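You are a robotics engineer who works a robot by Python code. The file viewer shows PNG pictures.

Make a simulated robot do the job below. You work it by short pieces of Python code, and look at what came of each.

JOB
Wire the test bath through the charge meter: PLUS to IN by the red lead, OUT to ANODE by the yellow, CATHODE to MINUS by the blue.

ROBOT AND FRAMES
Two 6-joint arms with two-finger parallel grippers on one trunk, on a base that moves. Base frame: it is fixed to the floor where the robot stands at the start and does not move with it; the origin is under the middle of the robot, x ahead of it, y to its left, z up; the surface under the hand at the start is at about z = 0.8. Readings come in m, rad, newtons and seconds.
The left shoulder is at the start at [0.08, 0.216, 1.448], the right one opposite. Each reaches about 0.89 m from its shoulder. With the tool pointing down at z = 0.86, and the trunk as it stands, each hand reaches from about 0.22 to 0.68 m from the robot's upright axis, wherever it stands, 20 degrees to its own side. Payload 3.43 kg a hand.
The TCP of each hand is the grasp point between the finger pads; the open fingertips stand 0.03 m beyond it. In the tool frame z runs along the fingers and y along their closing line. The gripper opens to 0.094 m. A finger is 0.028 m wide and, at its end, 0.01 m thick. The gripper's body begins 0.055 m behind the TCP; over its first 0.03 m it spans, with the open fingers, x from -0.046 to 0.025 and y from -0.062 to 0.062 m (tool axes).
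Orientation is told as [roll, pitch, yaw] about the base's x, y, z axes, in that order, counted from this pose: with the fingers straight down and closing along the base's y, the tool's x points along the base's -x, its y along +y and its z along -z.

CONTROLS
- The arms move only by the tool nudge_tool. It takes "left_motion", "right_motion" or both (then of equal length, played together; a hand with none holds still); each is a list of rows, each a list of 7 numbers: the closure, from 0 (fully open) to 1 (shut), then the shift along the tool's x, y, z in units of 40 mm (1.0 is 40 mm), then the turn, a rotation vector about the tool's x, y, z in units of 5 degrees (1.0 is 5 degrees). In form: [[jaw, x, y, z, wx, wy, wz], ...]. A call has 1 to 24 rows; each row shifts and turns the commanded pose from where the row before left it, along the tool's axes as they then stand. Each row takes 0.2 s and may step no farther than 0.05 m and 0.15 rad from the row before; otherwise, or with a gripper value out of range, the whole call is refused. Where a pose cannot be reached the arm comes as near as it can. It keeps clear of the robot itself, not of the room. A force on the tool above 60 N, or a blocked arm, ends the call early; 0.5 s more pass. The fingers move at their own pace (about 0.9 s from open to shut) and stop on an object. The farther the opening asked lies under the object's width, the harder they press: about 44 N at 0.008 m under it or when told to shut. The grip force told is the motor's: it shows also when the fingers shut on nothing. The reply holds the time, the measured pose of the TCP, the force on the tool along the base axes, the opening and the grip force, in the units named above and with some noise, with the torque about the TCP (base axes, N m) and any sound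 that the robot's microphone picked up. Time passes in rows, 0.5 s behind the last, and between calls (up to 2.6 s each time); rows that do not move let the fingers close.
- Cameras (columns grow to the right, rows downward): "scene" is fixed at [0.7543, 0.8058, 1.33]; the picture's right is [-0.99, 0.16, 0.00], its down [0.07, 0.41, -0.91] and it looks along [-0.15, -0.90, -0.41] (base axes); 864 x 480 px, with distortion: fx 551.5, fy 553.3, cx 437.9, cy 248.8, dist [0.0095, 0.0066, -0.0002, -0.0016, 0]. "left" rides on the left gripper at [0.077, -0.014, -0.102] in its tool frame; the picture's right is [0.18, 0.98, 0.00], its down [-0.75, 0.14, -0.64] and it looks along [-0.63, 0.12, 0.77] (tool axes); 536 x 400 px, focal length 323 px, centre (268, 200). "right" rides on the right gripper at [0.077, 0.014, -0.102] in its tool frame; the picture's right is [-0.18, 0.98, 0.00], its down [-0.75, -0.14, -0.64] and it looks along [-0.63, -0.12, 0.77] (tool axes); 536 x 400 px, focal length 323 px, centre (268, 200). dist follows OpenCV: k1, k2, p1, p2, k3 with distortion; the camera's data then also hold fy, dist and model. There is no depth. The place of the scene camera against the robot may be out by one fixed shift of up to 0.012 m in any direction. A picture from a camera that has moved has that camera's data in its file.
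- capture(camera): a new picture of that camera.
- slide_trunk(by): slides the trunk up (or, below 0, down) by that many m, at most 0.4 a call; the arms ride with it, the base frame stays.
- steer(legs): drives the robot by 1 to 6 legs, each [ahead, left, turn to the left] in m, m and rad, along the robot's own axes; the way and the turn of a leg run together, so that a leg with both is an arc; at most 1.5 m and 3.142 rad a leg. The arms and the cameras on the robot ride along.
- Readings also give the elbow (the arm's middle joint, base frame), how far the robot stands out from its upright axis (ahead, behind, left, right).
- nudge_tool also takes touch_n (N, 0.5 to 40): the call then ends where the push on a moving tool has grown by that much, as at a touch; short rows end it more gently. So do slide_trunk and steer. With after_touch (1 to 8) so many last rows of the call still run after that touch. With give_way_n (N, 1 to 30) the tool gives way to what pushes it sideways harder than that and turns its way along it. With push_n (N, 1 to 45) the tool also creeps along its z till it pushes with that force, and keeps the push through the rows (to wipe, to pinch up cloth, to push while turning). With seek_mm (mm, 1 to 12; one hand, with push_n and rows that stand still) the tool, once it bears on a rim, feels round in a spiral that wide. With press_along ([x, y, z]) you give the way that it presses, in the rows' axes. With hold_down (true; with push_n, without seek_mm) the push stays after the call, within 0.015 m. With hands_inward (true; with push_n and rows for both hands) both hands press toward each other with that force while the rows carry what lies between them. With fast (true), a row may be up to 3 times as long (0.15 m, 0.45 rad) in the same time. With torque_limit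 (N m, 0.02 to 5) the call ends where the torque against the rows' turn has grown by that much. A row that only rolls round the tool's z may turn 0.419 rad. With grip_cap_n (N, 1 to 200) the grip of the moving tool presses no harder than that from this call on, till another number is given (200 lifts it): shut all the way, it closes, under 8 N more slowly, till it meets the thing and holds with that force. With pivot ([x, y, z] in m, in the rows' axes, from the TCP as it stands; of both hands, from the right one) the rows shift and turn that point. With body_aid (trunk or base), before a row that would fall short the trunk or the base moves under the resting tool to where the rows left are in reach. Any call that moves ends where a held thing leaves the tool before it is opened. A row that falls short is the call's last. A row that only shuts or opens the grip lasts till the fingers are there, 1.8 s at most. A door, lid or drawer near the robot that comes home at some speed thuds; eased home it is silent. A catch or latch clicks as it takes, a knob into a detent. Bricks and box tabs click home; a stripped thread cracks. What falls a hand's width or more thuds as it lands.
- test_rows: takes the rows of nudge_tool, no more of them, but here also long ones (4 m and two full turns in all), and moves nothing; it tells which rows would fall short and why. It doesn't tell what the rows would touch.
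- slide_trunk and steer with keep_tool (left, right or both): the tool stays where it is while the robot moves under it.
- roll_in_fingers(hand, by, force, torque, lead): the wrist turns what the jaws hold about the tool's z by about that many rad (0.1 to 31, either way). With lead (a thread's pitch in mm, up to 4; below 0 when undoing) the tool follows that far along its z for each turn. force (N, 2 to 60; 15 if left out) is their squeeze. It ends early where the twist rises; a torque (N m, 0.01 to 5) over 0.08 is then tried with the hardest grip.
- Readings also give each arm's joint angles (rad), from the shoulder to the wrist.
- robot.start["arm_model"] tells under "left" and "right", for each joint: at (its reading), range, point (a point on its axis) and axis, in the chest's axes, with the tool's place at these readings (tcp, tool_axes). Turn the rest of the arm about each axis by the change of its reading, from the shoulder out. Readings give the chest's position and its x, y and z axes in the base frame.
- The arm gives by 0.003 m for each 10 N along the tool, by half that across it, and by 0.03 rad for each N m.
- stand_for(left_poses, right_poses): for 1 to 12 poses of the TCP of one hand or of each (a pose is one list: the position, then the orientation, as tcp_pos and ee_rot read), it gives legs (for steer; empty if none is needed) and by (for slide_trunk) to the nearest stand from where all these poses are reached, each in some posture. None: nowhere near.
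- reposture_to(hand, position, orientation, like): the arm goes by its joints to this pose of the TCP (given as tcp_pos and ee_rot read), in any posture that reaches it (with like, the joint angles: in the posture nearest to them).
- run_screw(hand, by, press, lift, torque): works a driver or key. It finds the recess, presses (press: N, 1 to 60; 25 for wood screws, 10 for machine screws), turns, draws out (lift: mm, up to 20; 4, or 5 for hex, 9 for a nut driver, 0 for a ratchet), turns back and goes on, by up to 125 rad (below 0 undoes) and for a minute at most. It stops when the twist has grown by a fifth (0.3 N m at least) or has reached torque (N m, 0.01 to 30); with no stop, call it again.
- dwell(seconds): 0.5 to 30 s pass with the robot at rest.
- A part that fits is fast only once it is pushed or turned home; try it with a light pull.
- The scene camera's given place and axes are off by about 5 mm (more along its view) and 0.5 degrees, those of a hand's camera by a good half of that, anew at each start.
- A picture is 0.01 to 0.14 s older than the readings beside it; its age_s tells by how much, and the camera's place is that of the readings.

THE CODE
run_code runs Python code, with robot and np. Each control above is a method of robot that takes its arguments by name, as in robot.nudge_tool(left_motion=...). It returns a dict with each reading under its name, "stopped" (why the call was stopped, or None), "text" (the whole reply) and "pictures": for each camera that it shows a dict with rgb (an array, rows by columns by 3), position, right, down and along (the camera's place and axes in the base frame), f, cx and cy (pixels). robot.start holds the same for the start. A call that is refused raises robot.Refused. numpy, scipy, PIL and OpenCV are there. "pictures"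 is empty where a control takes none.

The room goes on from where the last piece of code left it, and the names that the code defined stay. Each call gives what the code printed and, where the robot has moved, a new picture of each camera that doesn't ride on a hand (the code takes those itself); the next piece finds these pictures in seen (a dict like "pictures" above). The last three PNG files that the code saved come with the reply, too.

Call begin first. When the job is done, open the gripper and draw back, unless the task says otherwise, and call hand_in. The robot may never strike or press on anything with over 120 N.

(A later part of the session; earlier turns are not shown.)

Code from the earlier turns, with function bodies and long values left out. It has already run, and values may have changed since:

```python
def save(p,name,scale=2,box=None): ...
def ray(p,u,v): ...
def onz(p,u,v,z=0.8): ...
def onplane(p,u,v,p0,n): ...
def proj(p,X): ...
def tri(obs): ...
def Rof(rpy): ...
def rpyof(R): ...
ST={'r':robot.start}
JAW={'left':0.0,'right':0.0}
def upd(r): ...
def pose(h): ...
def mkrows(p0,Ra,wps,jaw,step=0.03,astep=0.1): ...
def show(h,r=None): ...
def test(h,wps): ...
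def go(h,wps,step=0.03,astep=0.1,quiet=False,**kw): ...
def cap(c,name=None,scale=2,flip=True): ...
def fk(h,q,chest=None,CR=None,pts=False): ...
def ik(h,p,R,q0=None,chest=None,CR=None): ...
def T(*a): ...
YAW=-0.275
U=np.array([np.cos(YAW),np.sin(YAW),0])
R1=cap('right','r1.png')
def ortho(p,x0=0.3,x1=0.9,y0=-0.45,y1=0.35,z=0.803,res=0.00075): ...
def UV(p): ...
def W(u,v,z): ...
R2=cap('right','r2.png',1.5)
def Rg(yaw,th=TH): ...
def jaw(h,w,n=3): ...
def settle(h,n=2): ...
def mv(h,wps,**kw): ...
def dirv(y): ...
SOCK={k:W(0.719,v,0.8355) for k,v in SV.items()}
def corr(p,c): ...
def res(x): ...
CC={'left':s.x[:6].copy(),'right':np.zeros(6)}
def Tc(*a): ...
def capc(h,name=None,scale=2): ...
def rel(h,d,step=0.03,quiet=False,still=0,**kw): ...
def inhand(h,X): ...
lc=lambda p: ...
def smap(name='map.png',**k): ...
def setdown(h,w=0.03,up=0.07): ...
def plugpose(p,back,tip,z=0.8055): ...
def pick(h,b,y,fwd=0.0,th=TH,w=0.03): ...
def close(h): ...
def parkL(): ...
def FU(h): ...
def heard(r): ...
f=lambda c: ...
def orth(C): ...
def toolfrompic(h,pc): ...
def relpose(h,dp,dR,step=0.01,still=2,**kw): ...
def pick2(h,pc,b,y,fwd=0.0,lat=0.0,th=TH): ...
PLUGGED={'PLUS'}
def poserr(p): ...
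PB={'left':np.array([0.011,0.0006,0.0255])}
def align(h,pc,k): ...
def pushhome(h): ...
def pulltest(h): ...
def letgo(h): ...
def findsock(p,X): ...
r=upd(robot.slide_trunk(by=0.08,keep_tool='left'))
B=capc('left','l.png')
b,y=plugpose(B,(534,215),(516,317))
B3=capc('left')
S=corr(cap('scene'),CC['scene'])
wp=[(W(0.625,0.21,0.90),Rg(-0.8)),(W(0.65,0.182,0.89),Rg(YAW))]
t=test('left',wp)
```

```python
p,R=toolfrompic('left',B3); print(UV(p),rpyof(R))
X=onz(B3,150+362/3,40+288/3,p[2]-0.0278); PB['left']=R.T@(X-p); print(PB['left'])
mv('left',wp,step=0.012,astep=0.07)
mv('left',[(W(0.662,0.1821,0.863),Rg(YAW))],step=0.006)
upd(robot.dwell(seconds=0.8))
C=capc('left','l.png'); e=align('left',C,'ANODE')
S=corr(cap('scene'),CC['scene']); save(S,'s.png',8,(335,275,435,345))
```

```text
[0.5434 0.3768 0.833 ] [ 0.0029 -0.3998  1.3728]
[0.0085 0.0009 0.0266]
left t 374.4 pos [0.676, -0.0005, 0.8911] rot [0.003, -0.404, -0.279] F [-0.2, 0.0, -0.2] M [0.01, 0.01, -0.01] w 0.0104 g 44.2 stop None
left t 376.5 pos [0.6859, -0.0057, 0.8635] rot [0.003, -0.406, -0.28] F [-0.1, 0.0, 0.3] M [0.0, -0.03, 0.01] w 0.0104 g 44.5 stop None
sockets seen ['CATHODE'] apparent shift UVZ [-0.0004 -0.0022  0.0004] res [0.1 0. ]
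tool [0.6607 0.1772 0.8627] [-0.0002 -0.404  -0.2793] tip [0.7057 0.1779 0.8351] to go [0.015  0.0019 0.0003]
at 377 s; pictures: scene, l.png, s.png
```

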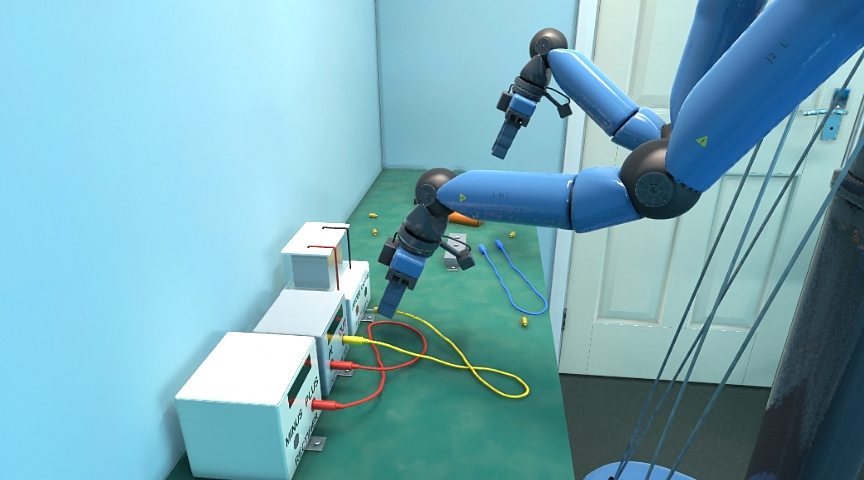

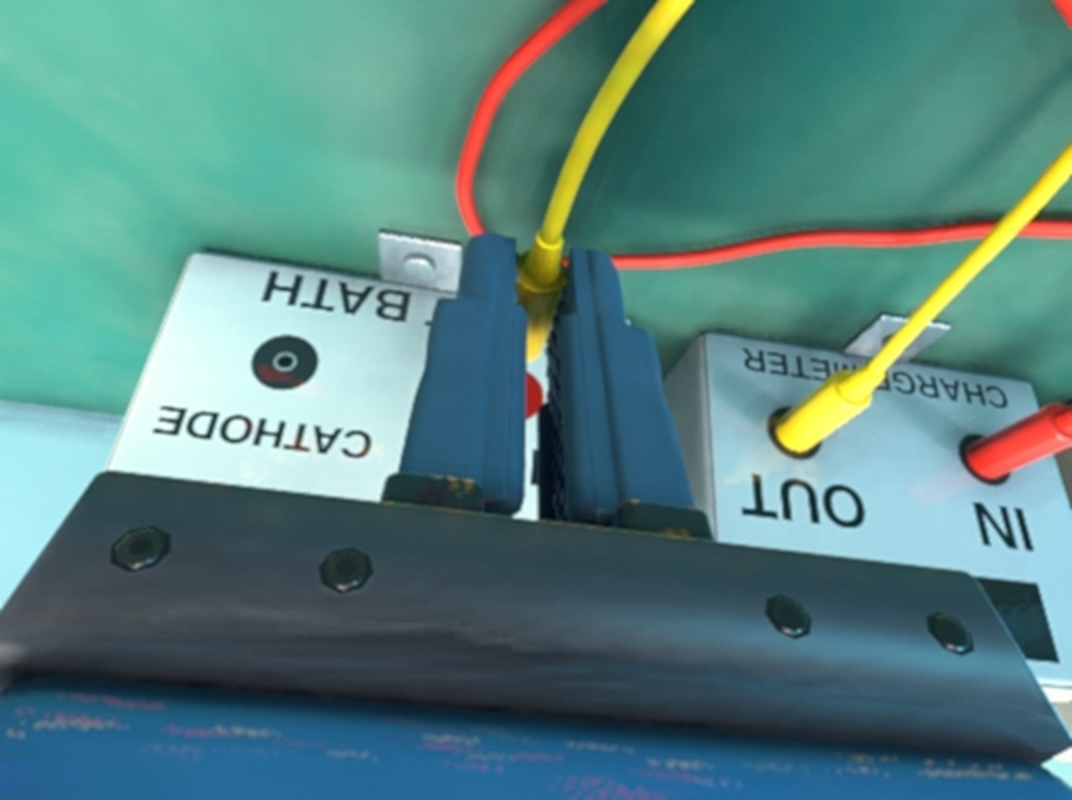

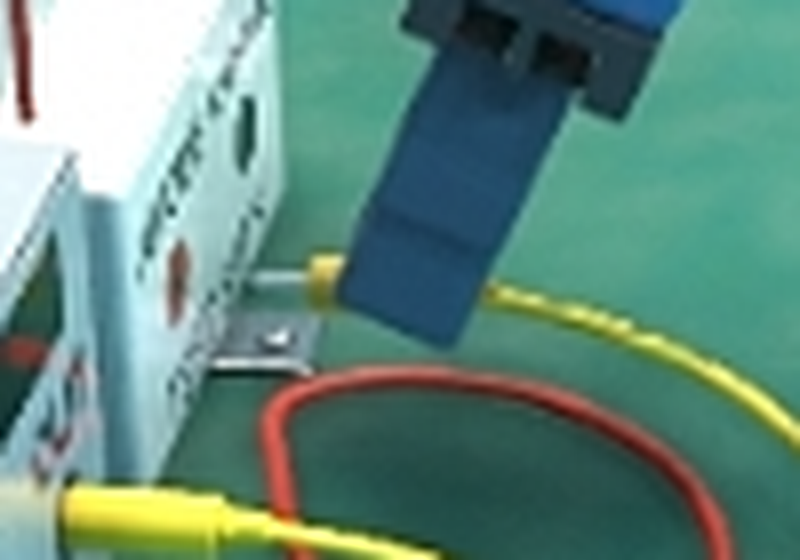

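```python
rel('left',W(e[0]-0.003,e[1],e[2]-0.0008),step=0.004,still=3)
C=capc('left'); e=align('left',C,'ANODE')
print('OUT ring',proj(C,SOCK['OUT'])*2)
S=corr(cap('scene'),CC['scene']); save(S,'s0.png',8,(335,275,435,345))
if abs(e[1])>0.0007: rel('left',W(0,e[1],0),step=0.004,still=2)
r=rel('left',0.011*U,step=0.0007,touch_n=4); print(UV(pose('left')[0]))
C=capc('left'); e=align('left',C,'ANODE')
S=corr(cap('scene'),CC['scene']); save(S,'s.png',8,(335,275,435,345))
```

```text
left t 378.8 pos [0.6975, -0.0062, 0.8612] rot [0.003, -0.406, -0.28] F [-0.4, 0.8, 0.4] M [0.0, -0.05, 0.04] w 0.0104 g 43.8 stop None
sockets seen ['CATHODE'] apparent shift UVZ [-0.0003 -0.001   0.    ] res [0.1 0. ]
tool [0.6724 0.1801 0.8613] [ 0.0024 -0.4036 -0.2803] tip [0.7175 0.1809 0.8336] to go [0.0034 0.0002 0.0014]
OUT ring [814.0089 419.7725]
left t 382.3 pos [0.7051, -0.009, 0.8621] rot [-0.002, -0.398, -0.274] F [1.2, -0.2, -0.5] M [0.02, -0.03, -0.02] w 0.0104 g 43.8 stop stopped in row 15 (left hand): the force on the tool changed by as much as was asked; the commanded pose now lies on the row's line, as far along as the tool got
[0.681  0.1828 0.8621]
sockets seen ['CATHODE'] apparent shift UVZ [0.     0.     0.0001] res [-0. -0.]
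tool [0.6815 0.1817 0.8621] [-0.0011 -0.4002 -0.2736] tip [0.7264 0.1827 0.8344] to go [-0.0052 -0.0006  0.0007]
at 382 s; pictures: scene, s0.png, s.png
```

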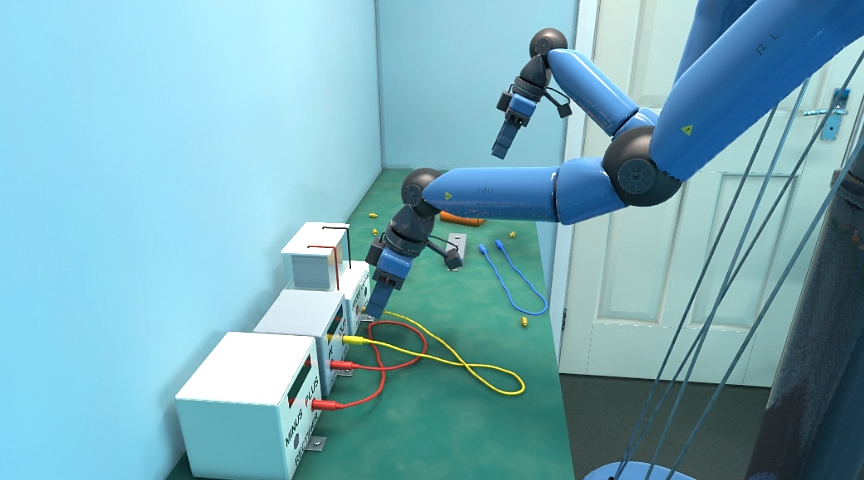

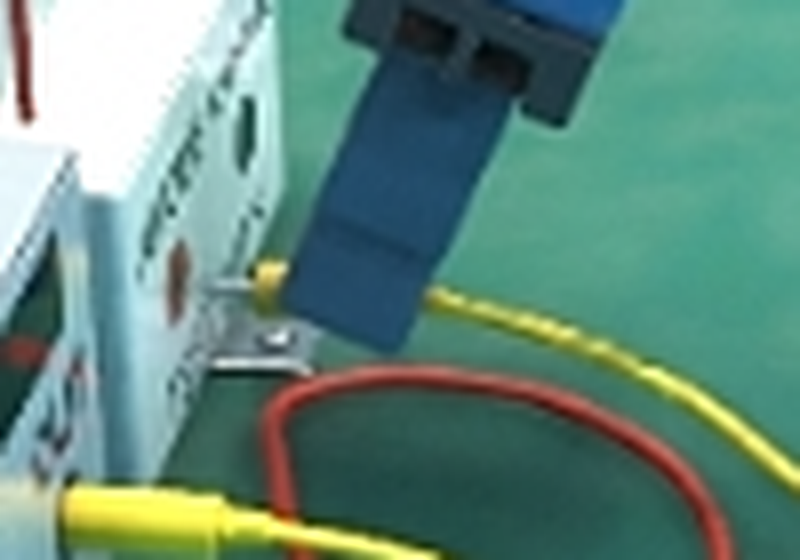

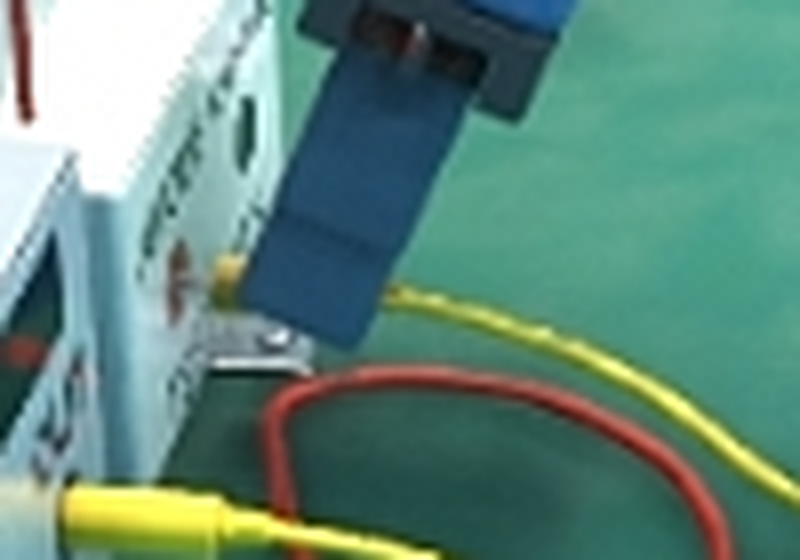

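```python
ok=pushhome('left'); print('snap',ok)
S=corr(cap('scene'),CC['scene']); save(S,'s.png',8,(335,275,435,345))
if ok:
    pulltest('left'); letgo('left'); PLUGGED.add('ANODE')
    C=capc('left','l.png')
    parkL(); smap()
```

```text
[0.6811 0.1828 0.862 ] [-3.6  0.9  0.9] None []
[0.6831 0.1829 0.863 ] [-3.6  1.9  1.6] None []
[0.684  0.1834 0.862 ] [-6.1  1.2  2.5] None []
[0.6843 0.1835 0.8614] [-7.6  0.8  3.1] None []
[0.6848 0.1835 0.8614] [-10.1   1.    2.9] None []
[0.6866 0.1837 0.8608] [-13.8   1.5   2.8] None []
[0.6877 0.1832 0.8609] [-15.2  -0.7   3.4] None []
[0.689  0.1828 0.8613] [-14.1   2.    2. ] None ['heard: snap']
[0.6907 0.1831 0.8616] [-15.2   0.2   1.8] None []
[0.6909 0.1832 0.8616] [-19.5  -0.3   4.3] None []
snap True
eased [0.6905 0.1832 0.8614] [-4.8 -0.1  3.2]
back [0.6905 0.1831 0.8615] [-3.9  1.4 -0.5] []
back [0.6904 0.1833 0.8615] [-2.8  0.7  0. ] []
back [0.6904 0.1833 0.8615] [-3.3 -0.1  1.5] []
back [0.6903 0.183  0.8616] [-1.   1.8  0.9] []
back [0.6904 0.1832 0.8618] [-1.5  0.6 -0.9] []
back [0.6903 0.1832 0.8616] [2.7 0.1 1.4] []
fwd [0.6903 0.183  0.8618] [-4.   2.7  3.9] []
left t 410.6 pos [0.7143, -0.0113, 0.8616] rot [0.002, -0.39, -0.271] F [-0.5, -0.1, 1.2] M [-0.03, -0.01, 0.02] w 0.0306 g 0.0 stop None
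left t 413.2 pos [0.6745, -0.0025, 0.9205] rot [0.002, -0.39, -0.271] F [-0.6, 0.4, 1.0] M [0.01, 0.02, 0.02] w 0.0306 g 0.1 stop None
left t 417.2 pos [0.5137, 0.3441, 0.958] rot [-0.01, -0.307, -0.001] F [-0.1, 0.8, -0.1] M [0.03, 0.02, 0.02] w 0.0306 g 0.0 stop None
at 417 s; pictures: scene, s.png, l.png, map.png
```

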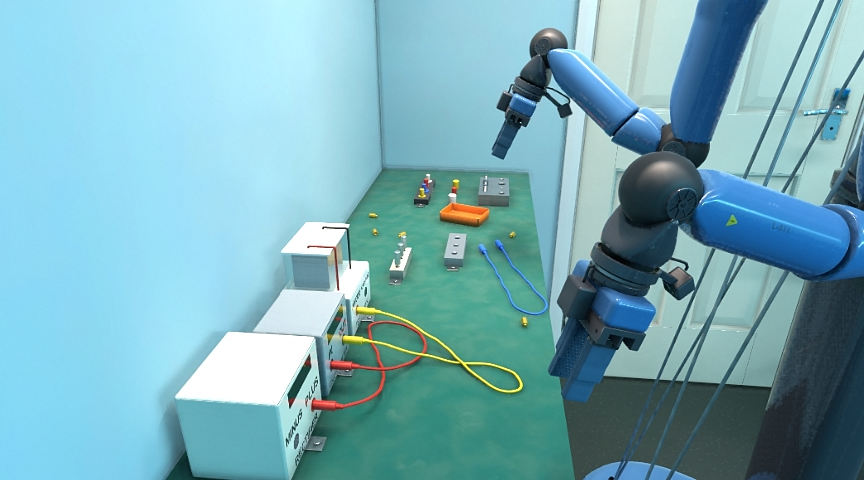

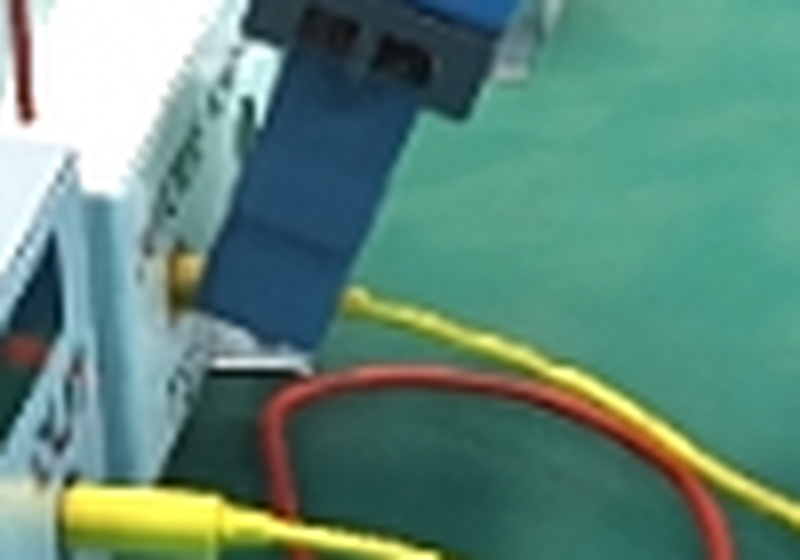

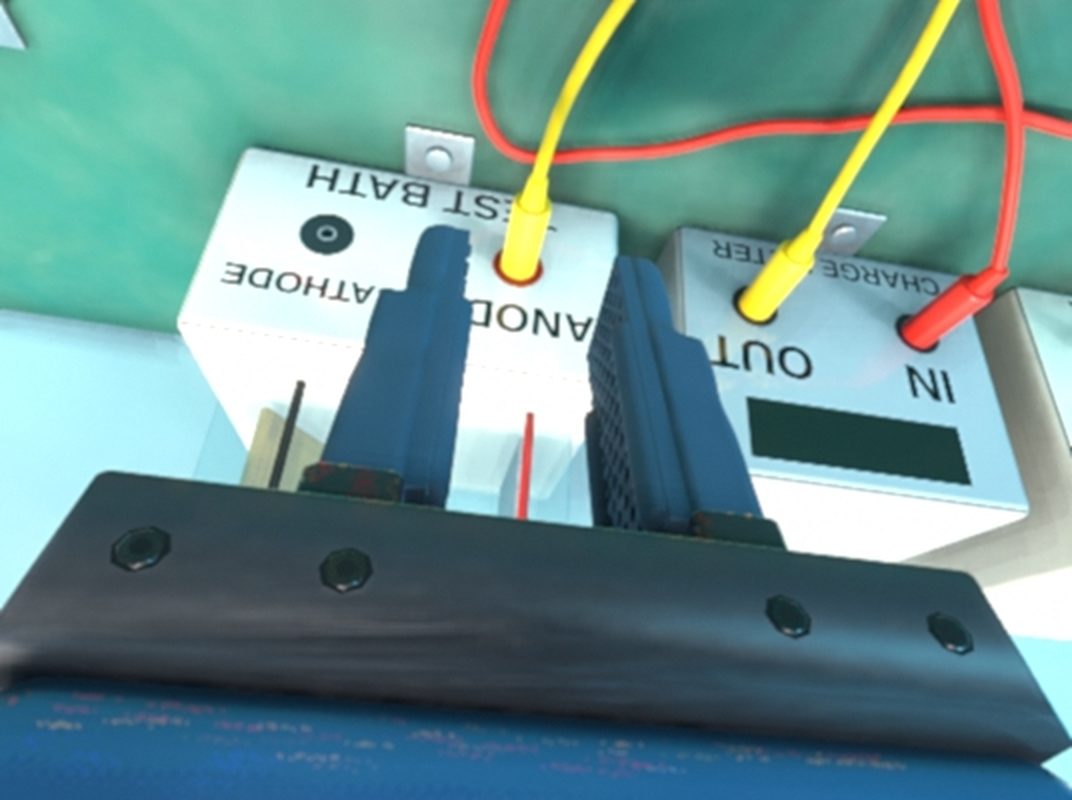

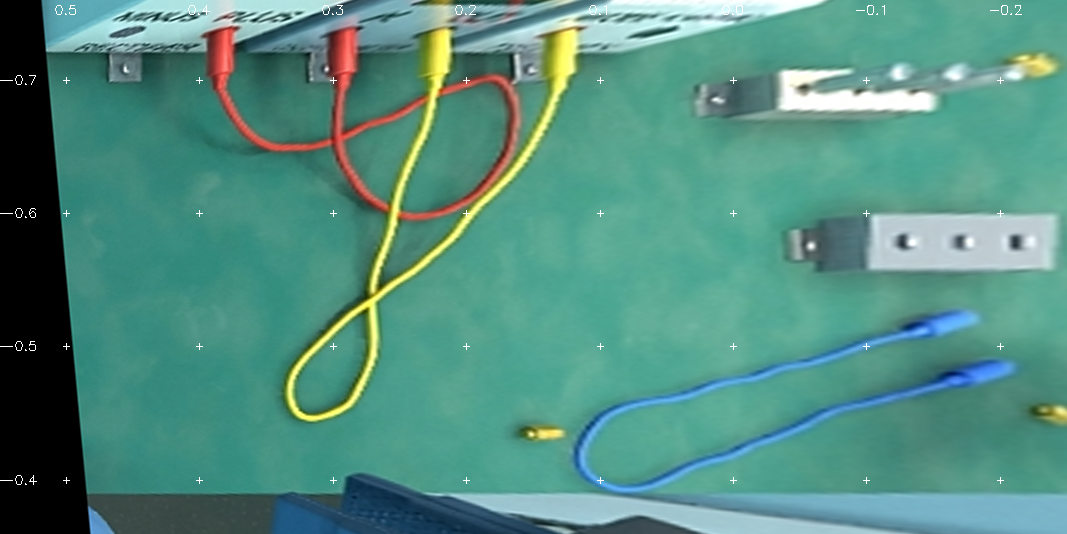

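```python
ch=np.array(ST['r']['chest position']); CR=np.array(ST['r']['chest axes']).T
R1c=corr(R1,CC['right']); R2c=corr(R2,CC['right'])
print('b2',UV(onz(R2c,335/1.5,378/1.5,0.8055)),UV(onz(R2c,278/1.5,400/1.5,0.8055)),'b1',UV(onz(R1c,452/2,390/2,0.8055)),UV(onz(R1c,374/2,419/2,0.8055)))
print('block',UV(onz(R1c,346/2,466/2,0.8)),UV(onz(R1c,622/2,432/2,0.8)),'brass',UV(onz(R1c,184/2,303/2,0.805)))
for z in (1.49,1.43,1.38,1.34):
    c=np.array([ch[0],ch[1],z]); print('trunk',z)
    for h,n,p,R,q0 in [('left','b2',W(0.475,-0.165,0.833),Rg(-1.56),0),('left','up1',W(0.5,-0.17,1.0),Rg(-1.4,0.5),0),('left','up2',W(0.6,-0.1,1.13),Rg(-1.0,0.7),0),('left','up3',W(0.64,0.05,1.15),Rg(-0.5,0.7),0),('left','up4',W(0.64,0.2,1.08),Rg(0,0.6),0),('left','end',W(0.63,0.42,0.92),Rg(0.3),0),
       ('right','park',W(0.42,-0.42,1.0),Rg(-0.7,0.5),0),('right','b1',W(0.53,-0.06,0.833),Rg(-2.05),0),('right','CATH',W(0.70,0.117,0.863),Rg(YAW),0)]:
        q,e=ik(h,p,R,[0,0.3,0,1.3,0,-1.4,0],c,CR); print('  ',h,n,np.round(q,2),round(e,4))
```

```text
b2 [ 0.4707 -0.1714  0.8055] [ 0.4836 -0.211   0.8055] b1 [ 0.5129 -0.1444  0.8055] [ 0.5227 -0.1836  0.8055]
block [ 0.5541 -0.2105  0.8   ] [ 0.557  -0.0737  0.8   ] brass [ 0.451  -0.2365  0.805 ]
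trunk 1.49
   left b2 [-0.98  0.76  0.    0.22  0.2  -0.51 -0.45] 0.0529
   left up1 [-0.96  0.68  0.    0.84  0.1  -1.03 -0.2 ] 0.0
   left up2 [-0.82  0.6   0.    1.32 -0.06 -1.22  0.09] 0.0
   left up3 [-0.67  0.47  0.    1.61 -0.28 -1.44  0.39] 0.0
   left up4 [-0.5   0.33  0.    1.65 -0.4  -1.52  0.69] 0.0
   left end [-0.02  0.24  0.    1.33 -0.23 -1.24  0.63] 0.0
   right park [ 1.03  0.1   0.    1.73  0.28 -1.41 -0.58] 0.0
   right b1 [-0.15  0.27  0.    1.   -0.38 -1.43  2.01] 0.0
   right CATH [-0.32  0.67  0.    0.44 -0.18 -0.73  0.43] 0.0
trunk 1.43
   left b2 [-0.97  0.84  0.    0.22  0.19 -0.64 -0.44] 0.0191
   left up1 [-0.96  0.67  0.    1.06  0.09 -1.23 -0.18] 0.0
   left up2 [-0.82  0.66  0.    1.42 -0.06 -1.38  0.08] 0.0
   left up3 [-0.67  0.55  0.    1.69 -0.28 -1.59  0.34] 0.0
   left up4 [-0.5   0.39  0.    1.76 -0.41 -1.68  0.63] 0.0
   left end [-0.02  0.23  0.    1.53 -0.22 -1.43  0.59] 0.0
   right park [ 1.03  0.14  0.    1.87  0.27 -1.59 -0.53] 0.0
   right b1 [-0.15  0.21  0.    1.29 -0.37 -1.64  1.93] 0.0
   right CATH [-0.32  0.51  0.    0.92 -0.14 -1.05  0.37] 0.0
trunk 1.38
   left b2 [-0.97  0.79  0.    0.48  0.16 -0.9  -0.39] 0.0
   left up1 [-0.96  0.69  0.    1.18  0.08 -1.37 -0.17] 0.0
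   left up2 [-0.82  0.72  0.    1.47 -0.06 -1.49  0.07] 0.0
   left up3 [-0.67  0.62  0.    1.73 -0.28 -1.7   0.31] 0.0
   left up4 [-0.5   0.45  0.    1.82 -0.41 -1.8   0.57] 0.0
   left end [-0.02  0.25  0.    1.66 -0.22 -1.57  0.56] 0.0
   right park [ 1.03  0.2   0.    1.97  0.28 -1.74 -0.49] 0.0
   right b1 [-0.15  0.19  0.    1.47 -0.38 -1.79  1.87] 0.0
   right CATH [-0.32  0.48  0.    1.13 -0.13 -1.23  0.34] 0.0
trunk 1.34
   left b2 [-0.97  0.7   0.    0.78  0.14 -1.1  -0.36] 0.0
   left up1 [-0.96  0.72  0.    1.25  0.08 -1.48 -0.16] 0.0
   left up2 [-0.82  0.78  0.    1.5  -0.06 -1.58  0.07] 0.0
   left up3 [-0.67  0.7   0.    1.75 -0.29 -1.79  0.29] 0.0
   left up4 [-0.5   0.52  0.    1.86 -0.43 -1.9   0.53] 0.0
   left end [-0.02  0.28  0.    1.74 -0.22 -1.69  0.53] 0.0
   right park [ 1.03  0.25  0.    2.03  0.28 -1.85 -0.46] 0.0
   right b1 [-0.15  0.19  0.    1.59 -0.4  -1.9   1.82] 0.0
   right CATH [-0.32  0.48  0.    1.26 -0.13 -1.36  0.32] 0.0
at 417 s; pictures: none, as the robot has not moved
```

```python
mv('right',[(W(0.42,-0.42,1.08),Rg(-0.7,0.55))])
mv('left',[(W(0.48,0.35,1.02),Rg(-0.4,0.4))])
r=upd(robot.slide_trunk(by=-0.075)); print(r['chest position']); show('left'); show('right')
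JAW['left']=1-0.026/0.094
wp=[(W(0.47,0.05,0.94),Rg(-1.2)),(W(0.471,-0.165,0.90),Rg(-1.53))]
t=test('left',wp); print(t['text'])
if 'every row' in t['text']:
    mv('left',wp,step=0.025,astep=0.08)
    mv('left',[(W(0.471,-0.168,0.856),Rg(-1.53))],step=0.012)
    upd(robot.dwell(seconds=0.7))
    B=capc('left','l.png')
```

```text
right t 419.8 pos [0.2891, -0.5197, 1.0788] rot [-0.001, -0.555, -0.697] F [-0.1, 1.0, 0.4] M [0.02, 0.01, 0.04] w 0.0295 g 0.0 stop None
left t 422.1 pos [0.5574, 0.2085, 1.0183] rot [0.005, -0.395, -0.399] F [0.4, -0.5, 0.4] M [-0.03, 0.04, 0.02] w 0.0306 g 0.1 stop None
[0.0908, 0.1491, 1.36]
left t 423.6 pos [0.5565, 0.2083, 0.9446] rot [0.005, -0.395, -0.399] F [-1.0, 0.9, 0.1] M [0.03, -0.01, -0.02] w 0.0306 g 0.0 stop None
right t 423.6 pos [0.2909, -0.519, 1.0048] rot [0.0, -0.552, -0.696] F [0.3, -0.2, -0.2] M [0.01, 0.0, 0.02] w 0.0295 g 0.1 stop None
every row is in reach
left t 429.0 pos [0.4076, -0.2843, 0.9023] rot [-0.003, -0.402, -1.532] F [0.8, -0.1, -0.6] M [0.04, 0.01, 0.04] w 0.0264 g 0.1 stop None
  ERR [ 0.0009 -0.0024 -0.0023]
left t 430.7 pos [0.4071, -0.291, 0.8549] rot [0.008, -0.405, -1.534] F [-0.3, -0.2, -0.2] M [-0.01, 0.01, -0.02] w 0.0264 g 0.1 stop None
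at 431 s; pictures: scene, l.png
```

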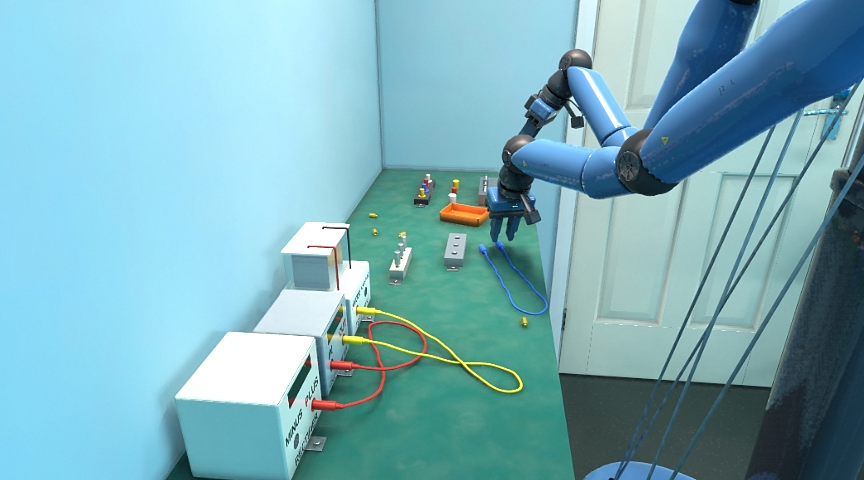

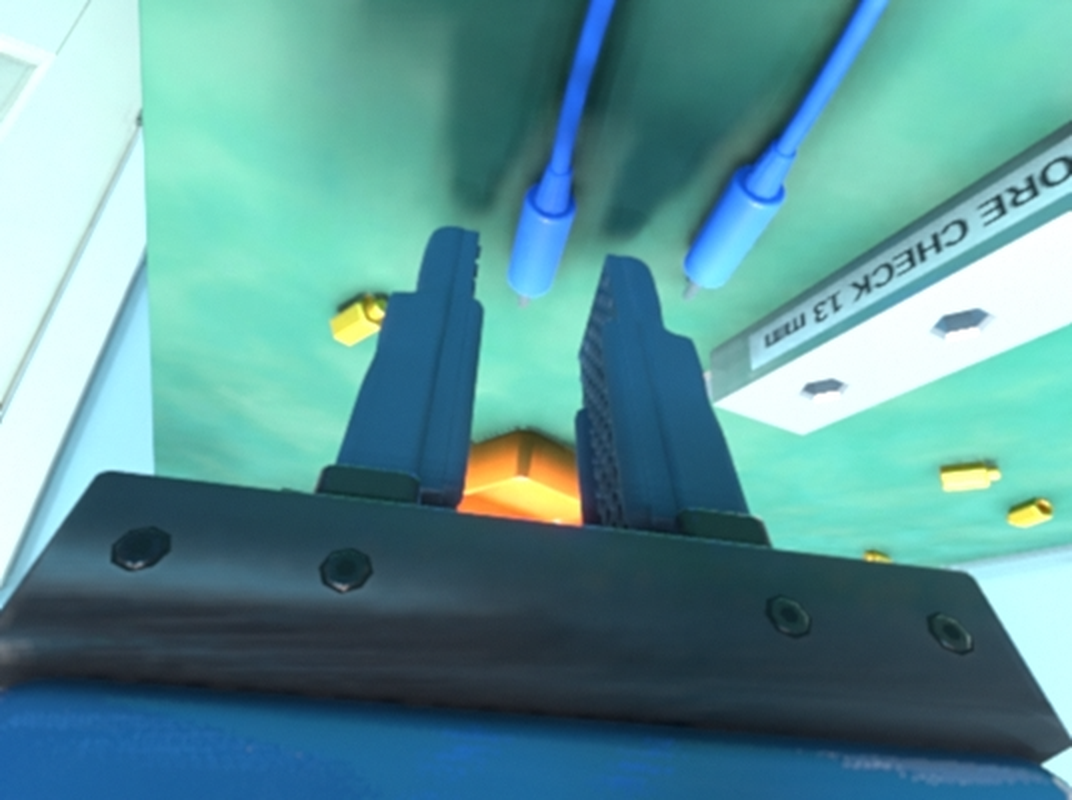

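```python
b,y=plugpose(B,(549,203),(524,305))
pick2('left',B,b,y,lat=-0.0006,fwd=0.0005)
close('left')
B3=capc('left'); save(B3,'z.png',3,(150,40,400,220))
rel('left',W(0.002,-0.007,0.018),step=0.005)
wp=[(W(0.48,-0.21,0.90),Rg(-1.53)),(W(0.50,-0.22,1.0),Rg(-1.45,0.5))]
t=test('left',wp); print(t['text'])
if 'every row' in t['text']: mv('left',wp,step=0.008,astep=0.06)
S=corr(cap('scene'),CC['scene']); save(S,'s.png',4,(400,180,600,350))
```

```text
back [ 0.4084 -0.2964  0.8055] [ 0.4735 -0.1743  0.8055] yaw -1.5195463077333913 len 0.04176898192458187
tool by picture [ 0.4706 -0.1713  0.8545] [ 0.0055 -0.4044 -1.5358]
left t 436.4 pos [0.4079, -0.2955, 0.8332] rot [-0.001, -0.396, -1.519] F [0.2, -0.2, -0.2] M [-0.01, -0.02, -0.01] w 0.0264 g 0.0 stop None
left t 438.2 pos [0.41, -0.2929, 0.8334] rot [-0.001, -0.396, -1.519] F [-0.1, 1.2, 1.0] M [0.01, 0.01, 0.01] w 0.0102 g 44.4 stop None
left t 438.5 pos [0.41, -0.2929, 0.8334] rot [-0.001, -0.396, -1.519] F [0.8, -0.8, 0.2] M [0.03, 0.01, 0.01] w 0.0102 g 43.6 stop None
left hand would fall short: row 1, 2 (row 1: the arm would meet the robot's body; short by 0.078 m and 0.0 rad; no clear posture reaches the last pose from here; it does with the base -0.071 m ahead and -0.071 to the left; it does with the tool turned by [-0.262, -0.035, 0.0] rad about the base axes; with body_aid the robot looks for a place from which the rows are in reach)
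at 439 s; pictures: scene, z.png, s.png
```

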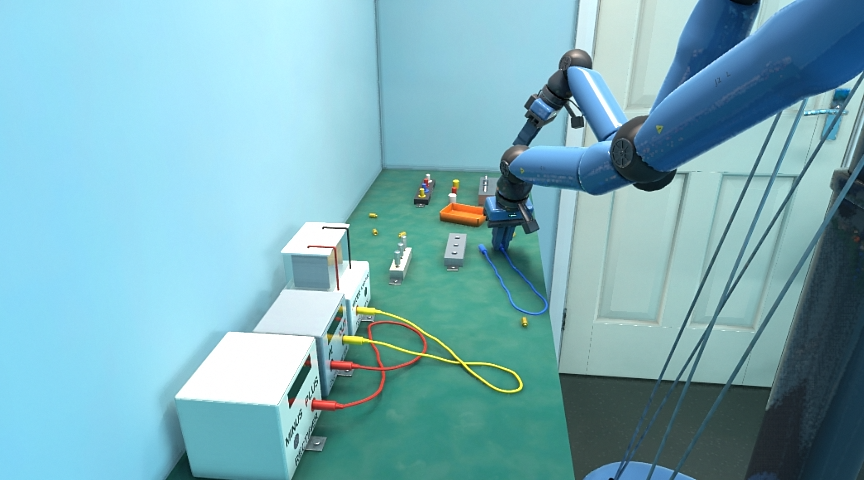

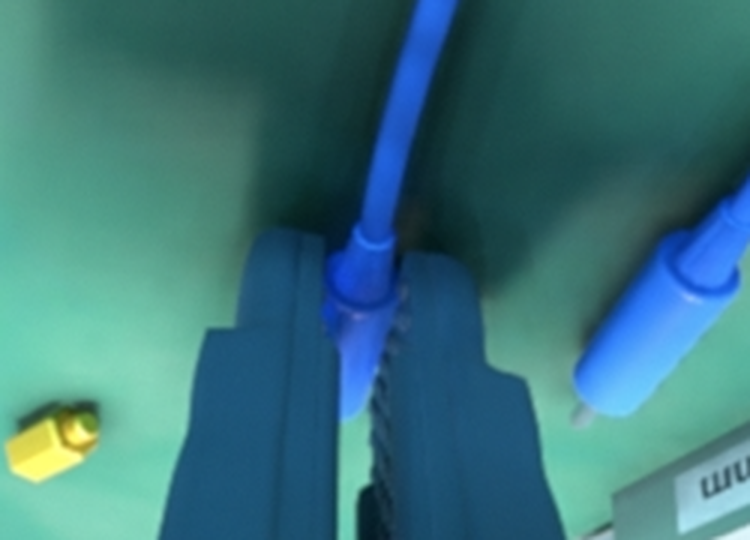

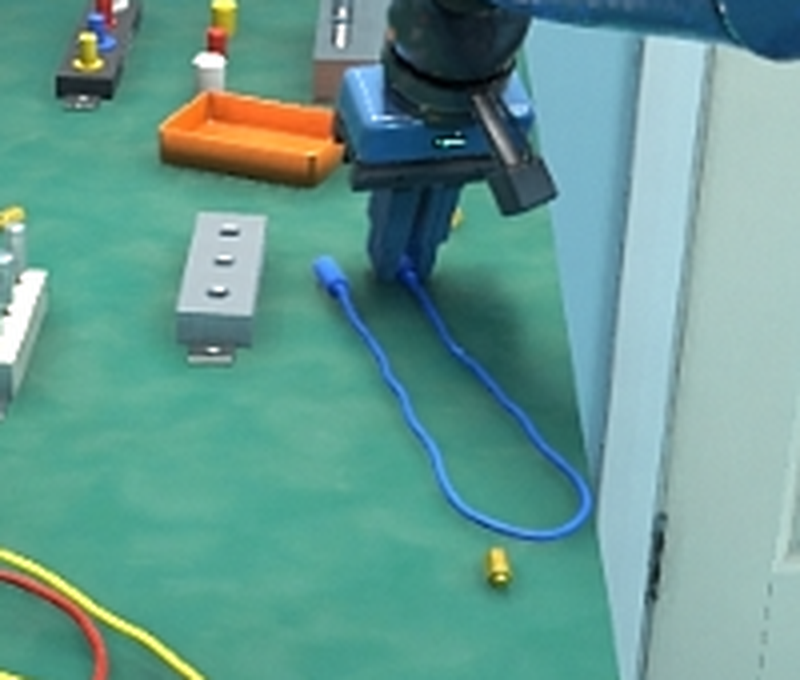

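```python
r=upd(robot.slide_trunk(by=0.03)); show('left')
r=upd(robot.slide_trunk(by=0.10)); show('left'); print(r['chest position'])
wp=[(W(0.53,-0.16,1.05),Rg(-1.4,0.6)),(W(0.6,-0.1,1.14),Rg(-1.0,0.7))]
t=test('left',wp); print(t['text'])
S=corr(cap('scene'),CC['scene']); save(S,'s.png',4,(400,150,600,350))
```

```text
left t 439.6 pos [0.4087, -0.2933, 0.8614] rot [-0.001, -0.396, -1.519] F [-0.6, 0.5, -0.5] M [-0.01, 0.0, 0.0] w 0.0102 g 44.0 stop None
left t 441.4 pos [0.41, -0.2942, 0.9611] rot [-0.001, -0.396, -1.519] F [0.3, 0.0, 0.0] M [0.03, 0.03, 0.01] w 0.0102 g 44.0 stop None
[0.0899, 0.1488, 1.4877]
every row is in reach
at 441 s; pictures: scene, s.png
```

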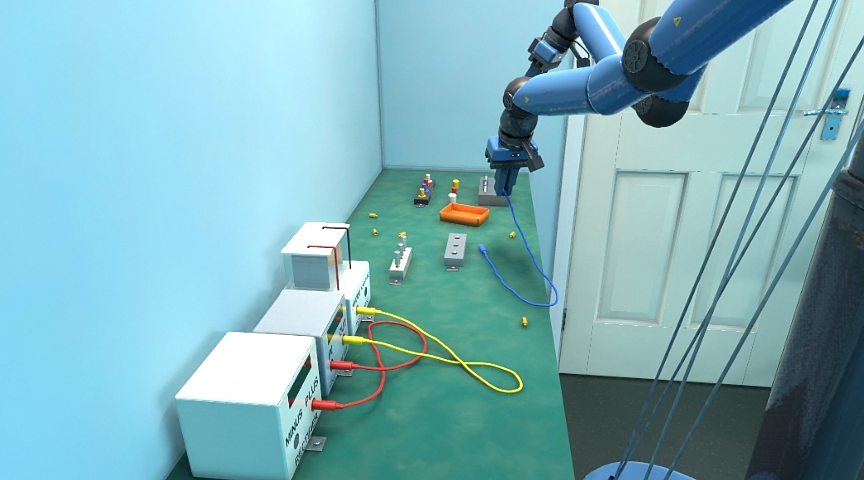

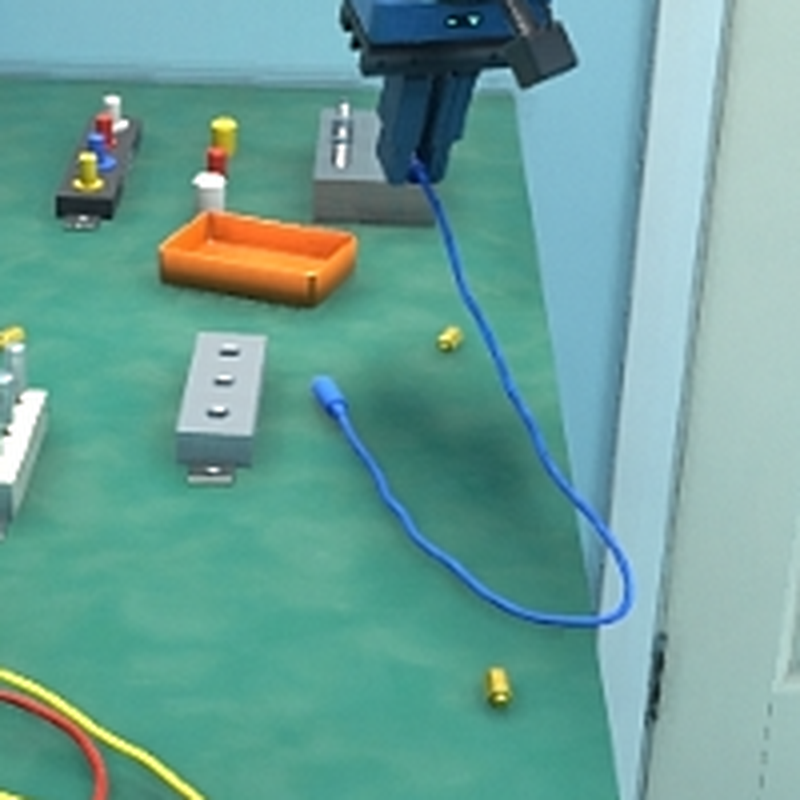

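```python
mv('left',wp,step=0.01,astep=0.06)
S=corr(cap('scene'),CC['scene']); save(S,'s.png',3,(340,60,620,360))
wp=[(W(0.64,0.05,1.17),Rg(-0.5,0.7)),(W(0.64,0.2,1.11),Rg(0.0,0.6))]
print(test('left',wp)['text'])
```

```text
left t 447.3 pos [0.5496, -0.2603, 1.1408] rot [0.001, -0.698, -1.004] F [0.2, 0.1, -0.2] M [-0.04, -0.05, 0.01] w 0.0102 g 44.3 stop None
every row is in reach
at 447 s; pictures: scene, s.png
```

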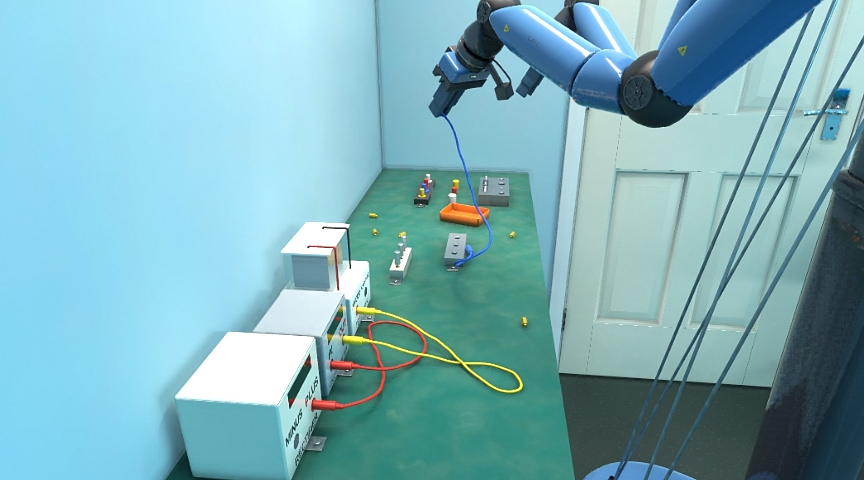

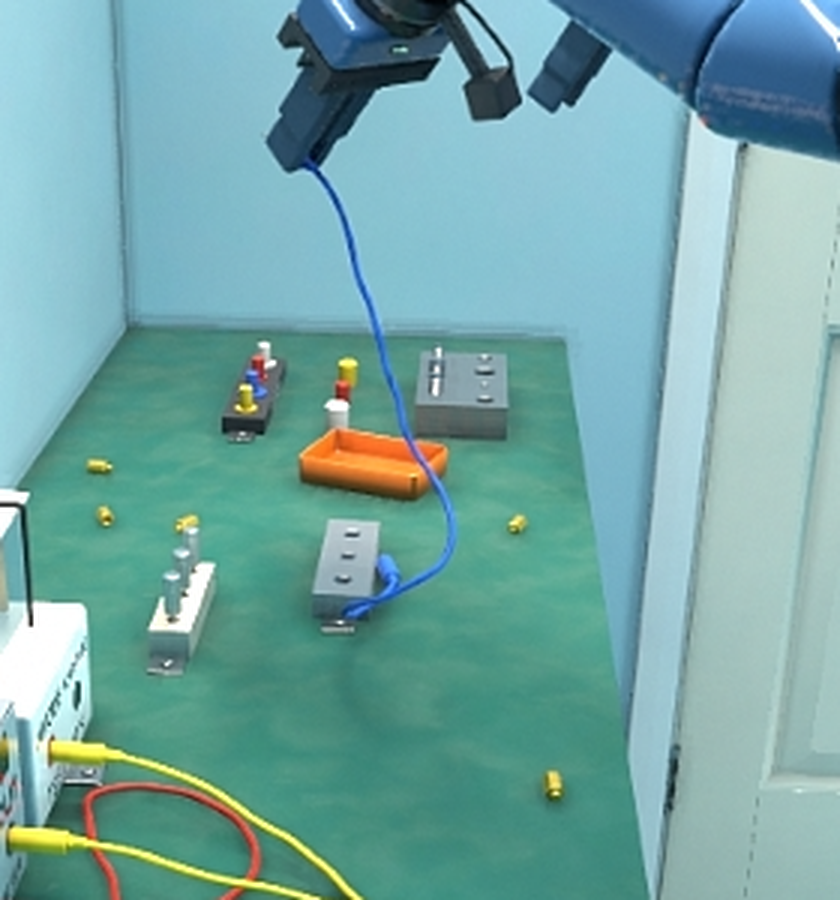

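```python
mv('left',wp,step=0.01,astep=0.06)
S=corr(cap('scene'),CC['scene']); save(S,'s0.png',3,(340,140,620,380))
wp=[(W(0.62,0.32,1.02),Rg(0.5,0.5)),(W(0.60,0.42,0.95),Rg(0.9,0.4))]
t=test('left',wp); print(t['text'])
if 'every row' in t['text']: mv('left',wp,step=0.008,astep=0.06)
smap()
```

```text
left t 455.3 pos [0.6688, 0.0205, 1.1101] rot [-0.003, -0.601, 0.006] F [0.3, 0.7, -0.9] M [0.01, 0.0, 0.05] w 0.0102 g 43.4 stop None
every row is in reach
left t 464.0 pos [0.6921, 0.2422, 0.9514] rot [-0.001, -0.4, 0.898] F [0.5, -0.1, -0.3] M [0.02, 0.0, -0.06] w 0.0102 g 44.3 stop None
at 464 s; pictures: scene, s0.png, map.png
```

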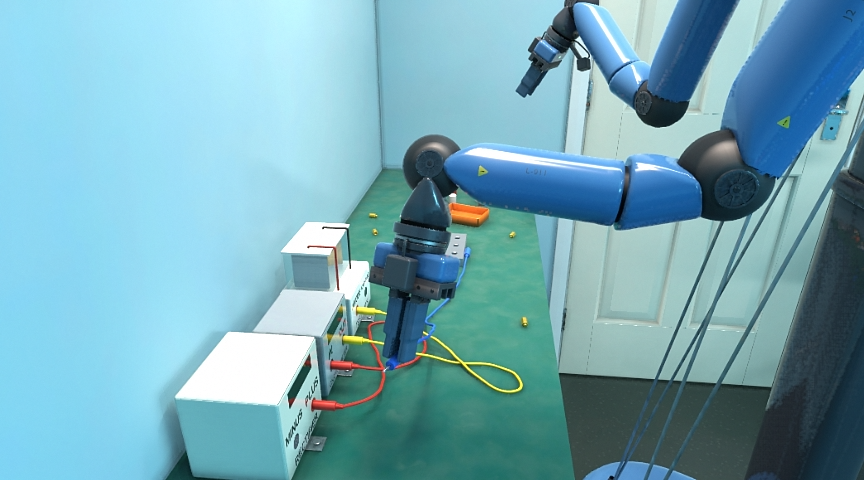

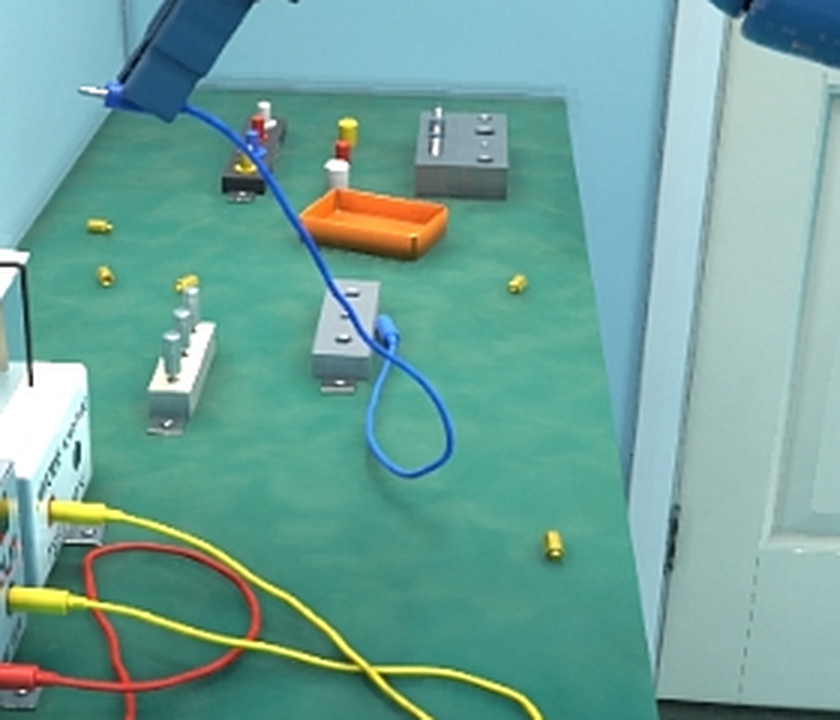

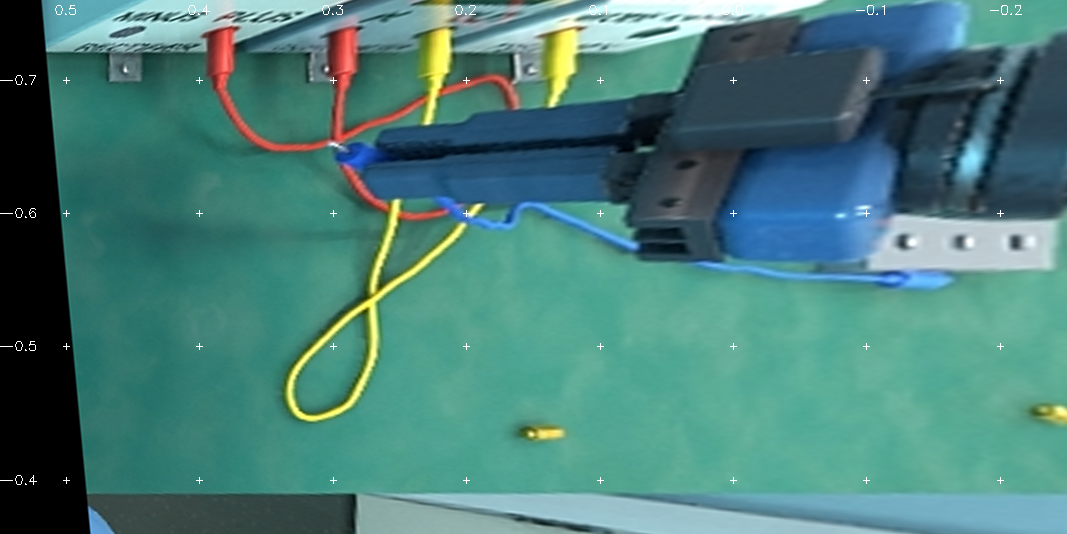

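```python
wp=[(W(0.56,0.555,0.96),Rg(1.0,0.4))]
t=test('left',wp); print(t['text'])
if 'every row' in t['text']: mv('left',wp,step=0.006,astep=0.06)
r=upd(robot.slide_trunk(by=-0.07,keep_tool='left')); show('left'); print(r['chest position'])
mv('right',[(W(0.47,-0.2,1.0),Rg(-0.5,0.4)),(W(0.47,-0.02,0.92),Rg(YAW,0.15))])
JAW['right']=0.3; settle('right',4)
C=capc('right','r.png')
```

```text
every row is in reach
left t 469.8 pos [0.6905, 0.3804, 0.9592] rot [0.008, -0.403, 0.997] F [0.6, -0.7, -0.1] M [0.01, -0.02, 0.01] w 0.0102 g 43.7 stop None
left t 471.6 pos [0.6907, 0.3801, 0.9601] rot [0.005, -0.404, 0.998] F [0.2, -0.6, -0.1] M [0.01, 0.01, 0.0] w 0.0102 g 43.9 stop None
[0.0896, 0.1489, 1.4178]
right t 476.2 pos [0.4477, -0.1457, 0.9208] rot [0.001, -0.148, -0.277] F [0.8, 0.4, -1.3] M [0.02, 0.0, -0.01] w 0.0295 g 0.1 stop None
at 478 s; pictures: scene, r.png
```

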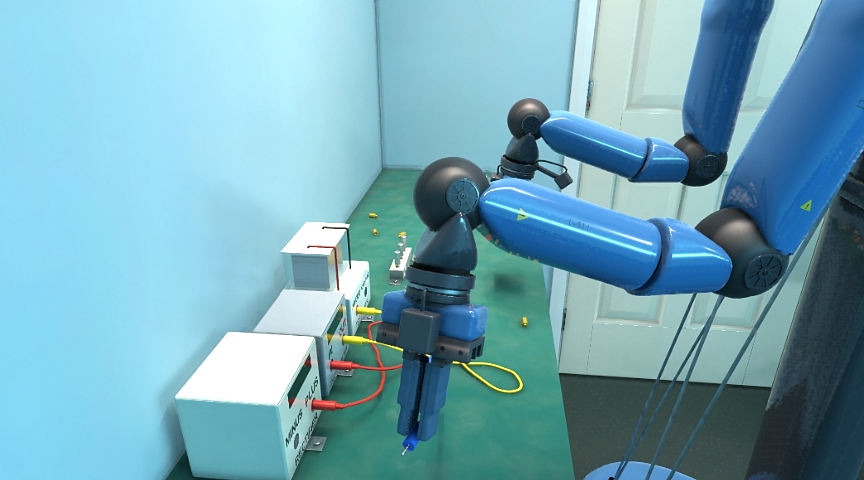

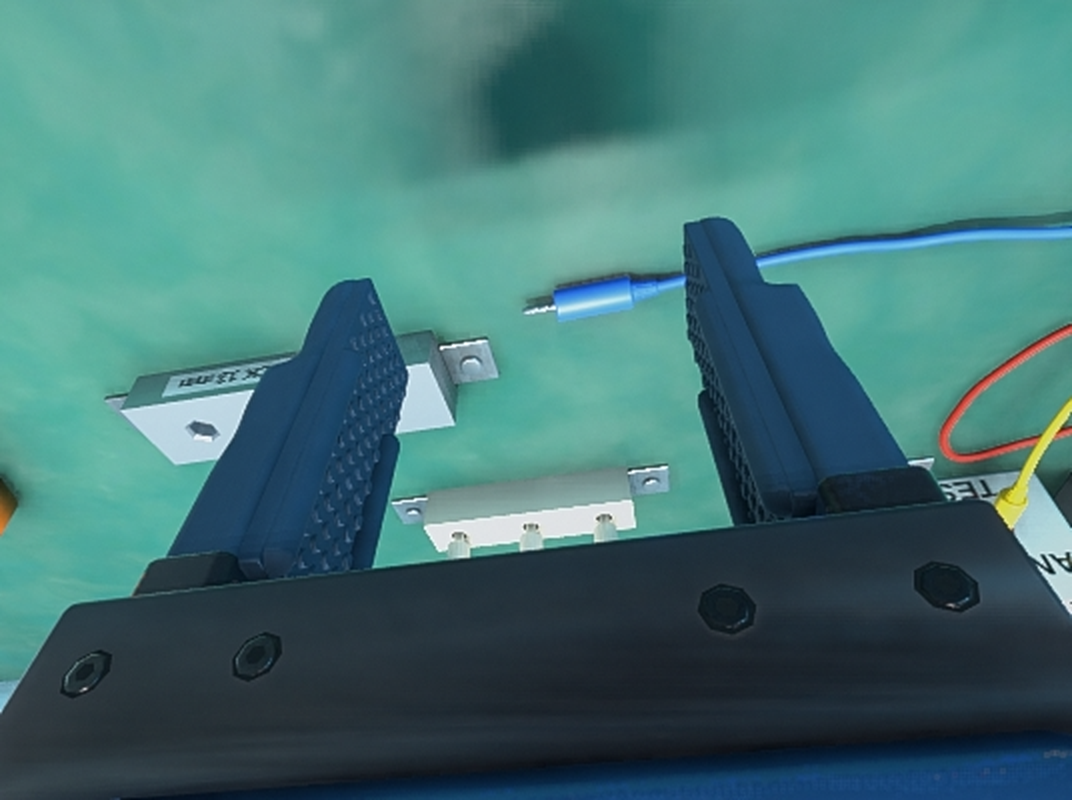

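```python
b,y=plugpose(C,(632,294),(524,312))
JAW['right']=1-0.028/0.094
wp=[(b+[0,0,0.10],Rg(-1.0,0.35)),(b+[0,0,0.085],Rg(y))]
t=test('right',wp); print(t['text'])
if 'every row' in t['text']:
    mv('right',wp,step=0.02,astep=0.08)
    mv('right',[(b+[0,0,0.05],Rg(y))],step=0.012)
    upd(robot.dwell(seconds=0.7))
    B=capc('right','r.png')
B3L=B3
```

```text
back [ 0.529  -0.1411  0.8055] [0.5475 0.0078 0.8055] yaw -1.8423409134752997 len 0.042792227292736504
every row is in reach
right t 482.9 pos [0.5294, -0.1427, 0.8891] rot [-0.003, -0.399, -1.842] F [0.1, 0.3, 0.1] M [-0.02, -0.03, -0.01] w 0.0278 g 0.0 stop None
right t 484.4 pos [0.529, -0.1403, 0.8574] rot [0.004, -0.4, -1.843] F [0.2, -0.1, 0.8] M [-0.03, 0.0, 0.01] w 0.0278 g 0.0 stop None
at 485 s; pictures: scene, r.png
```

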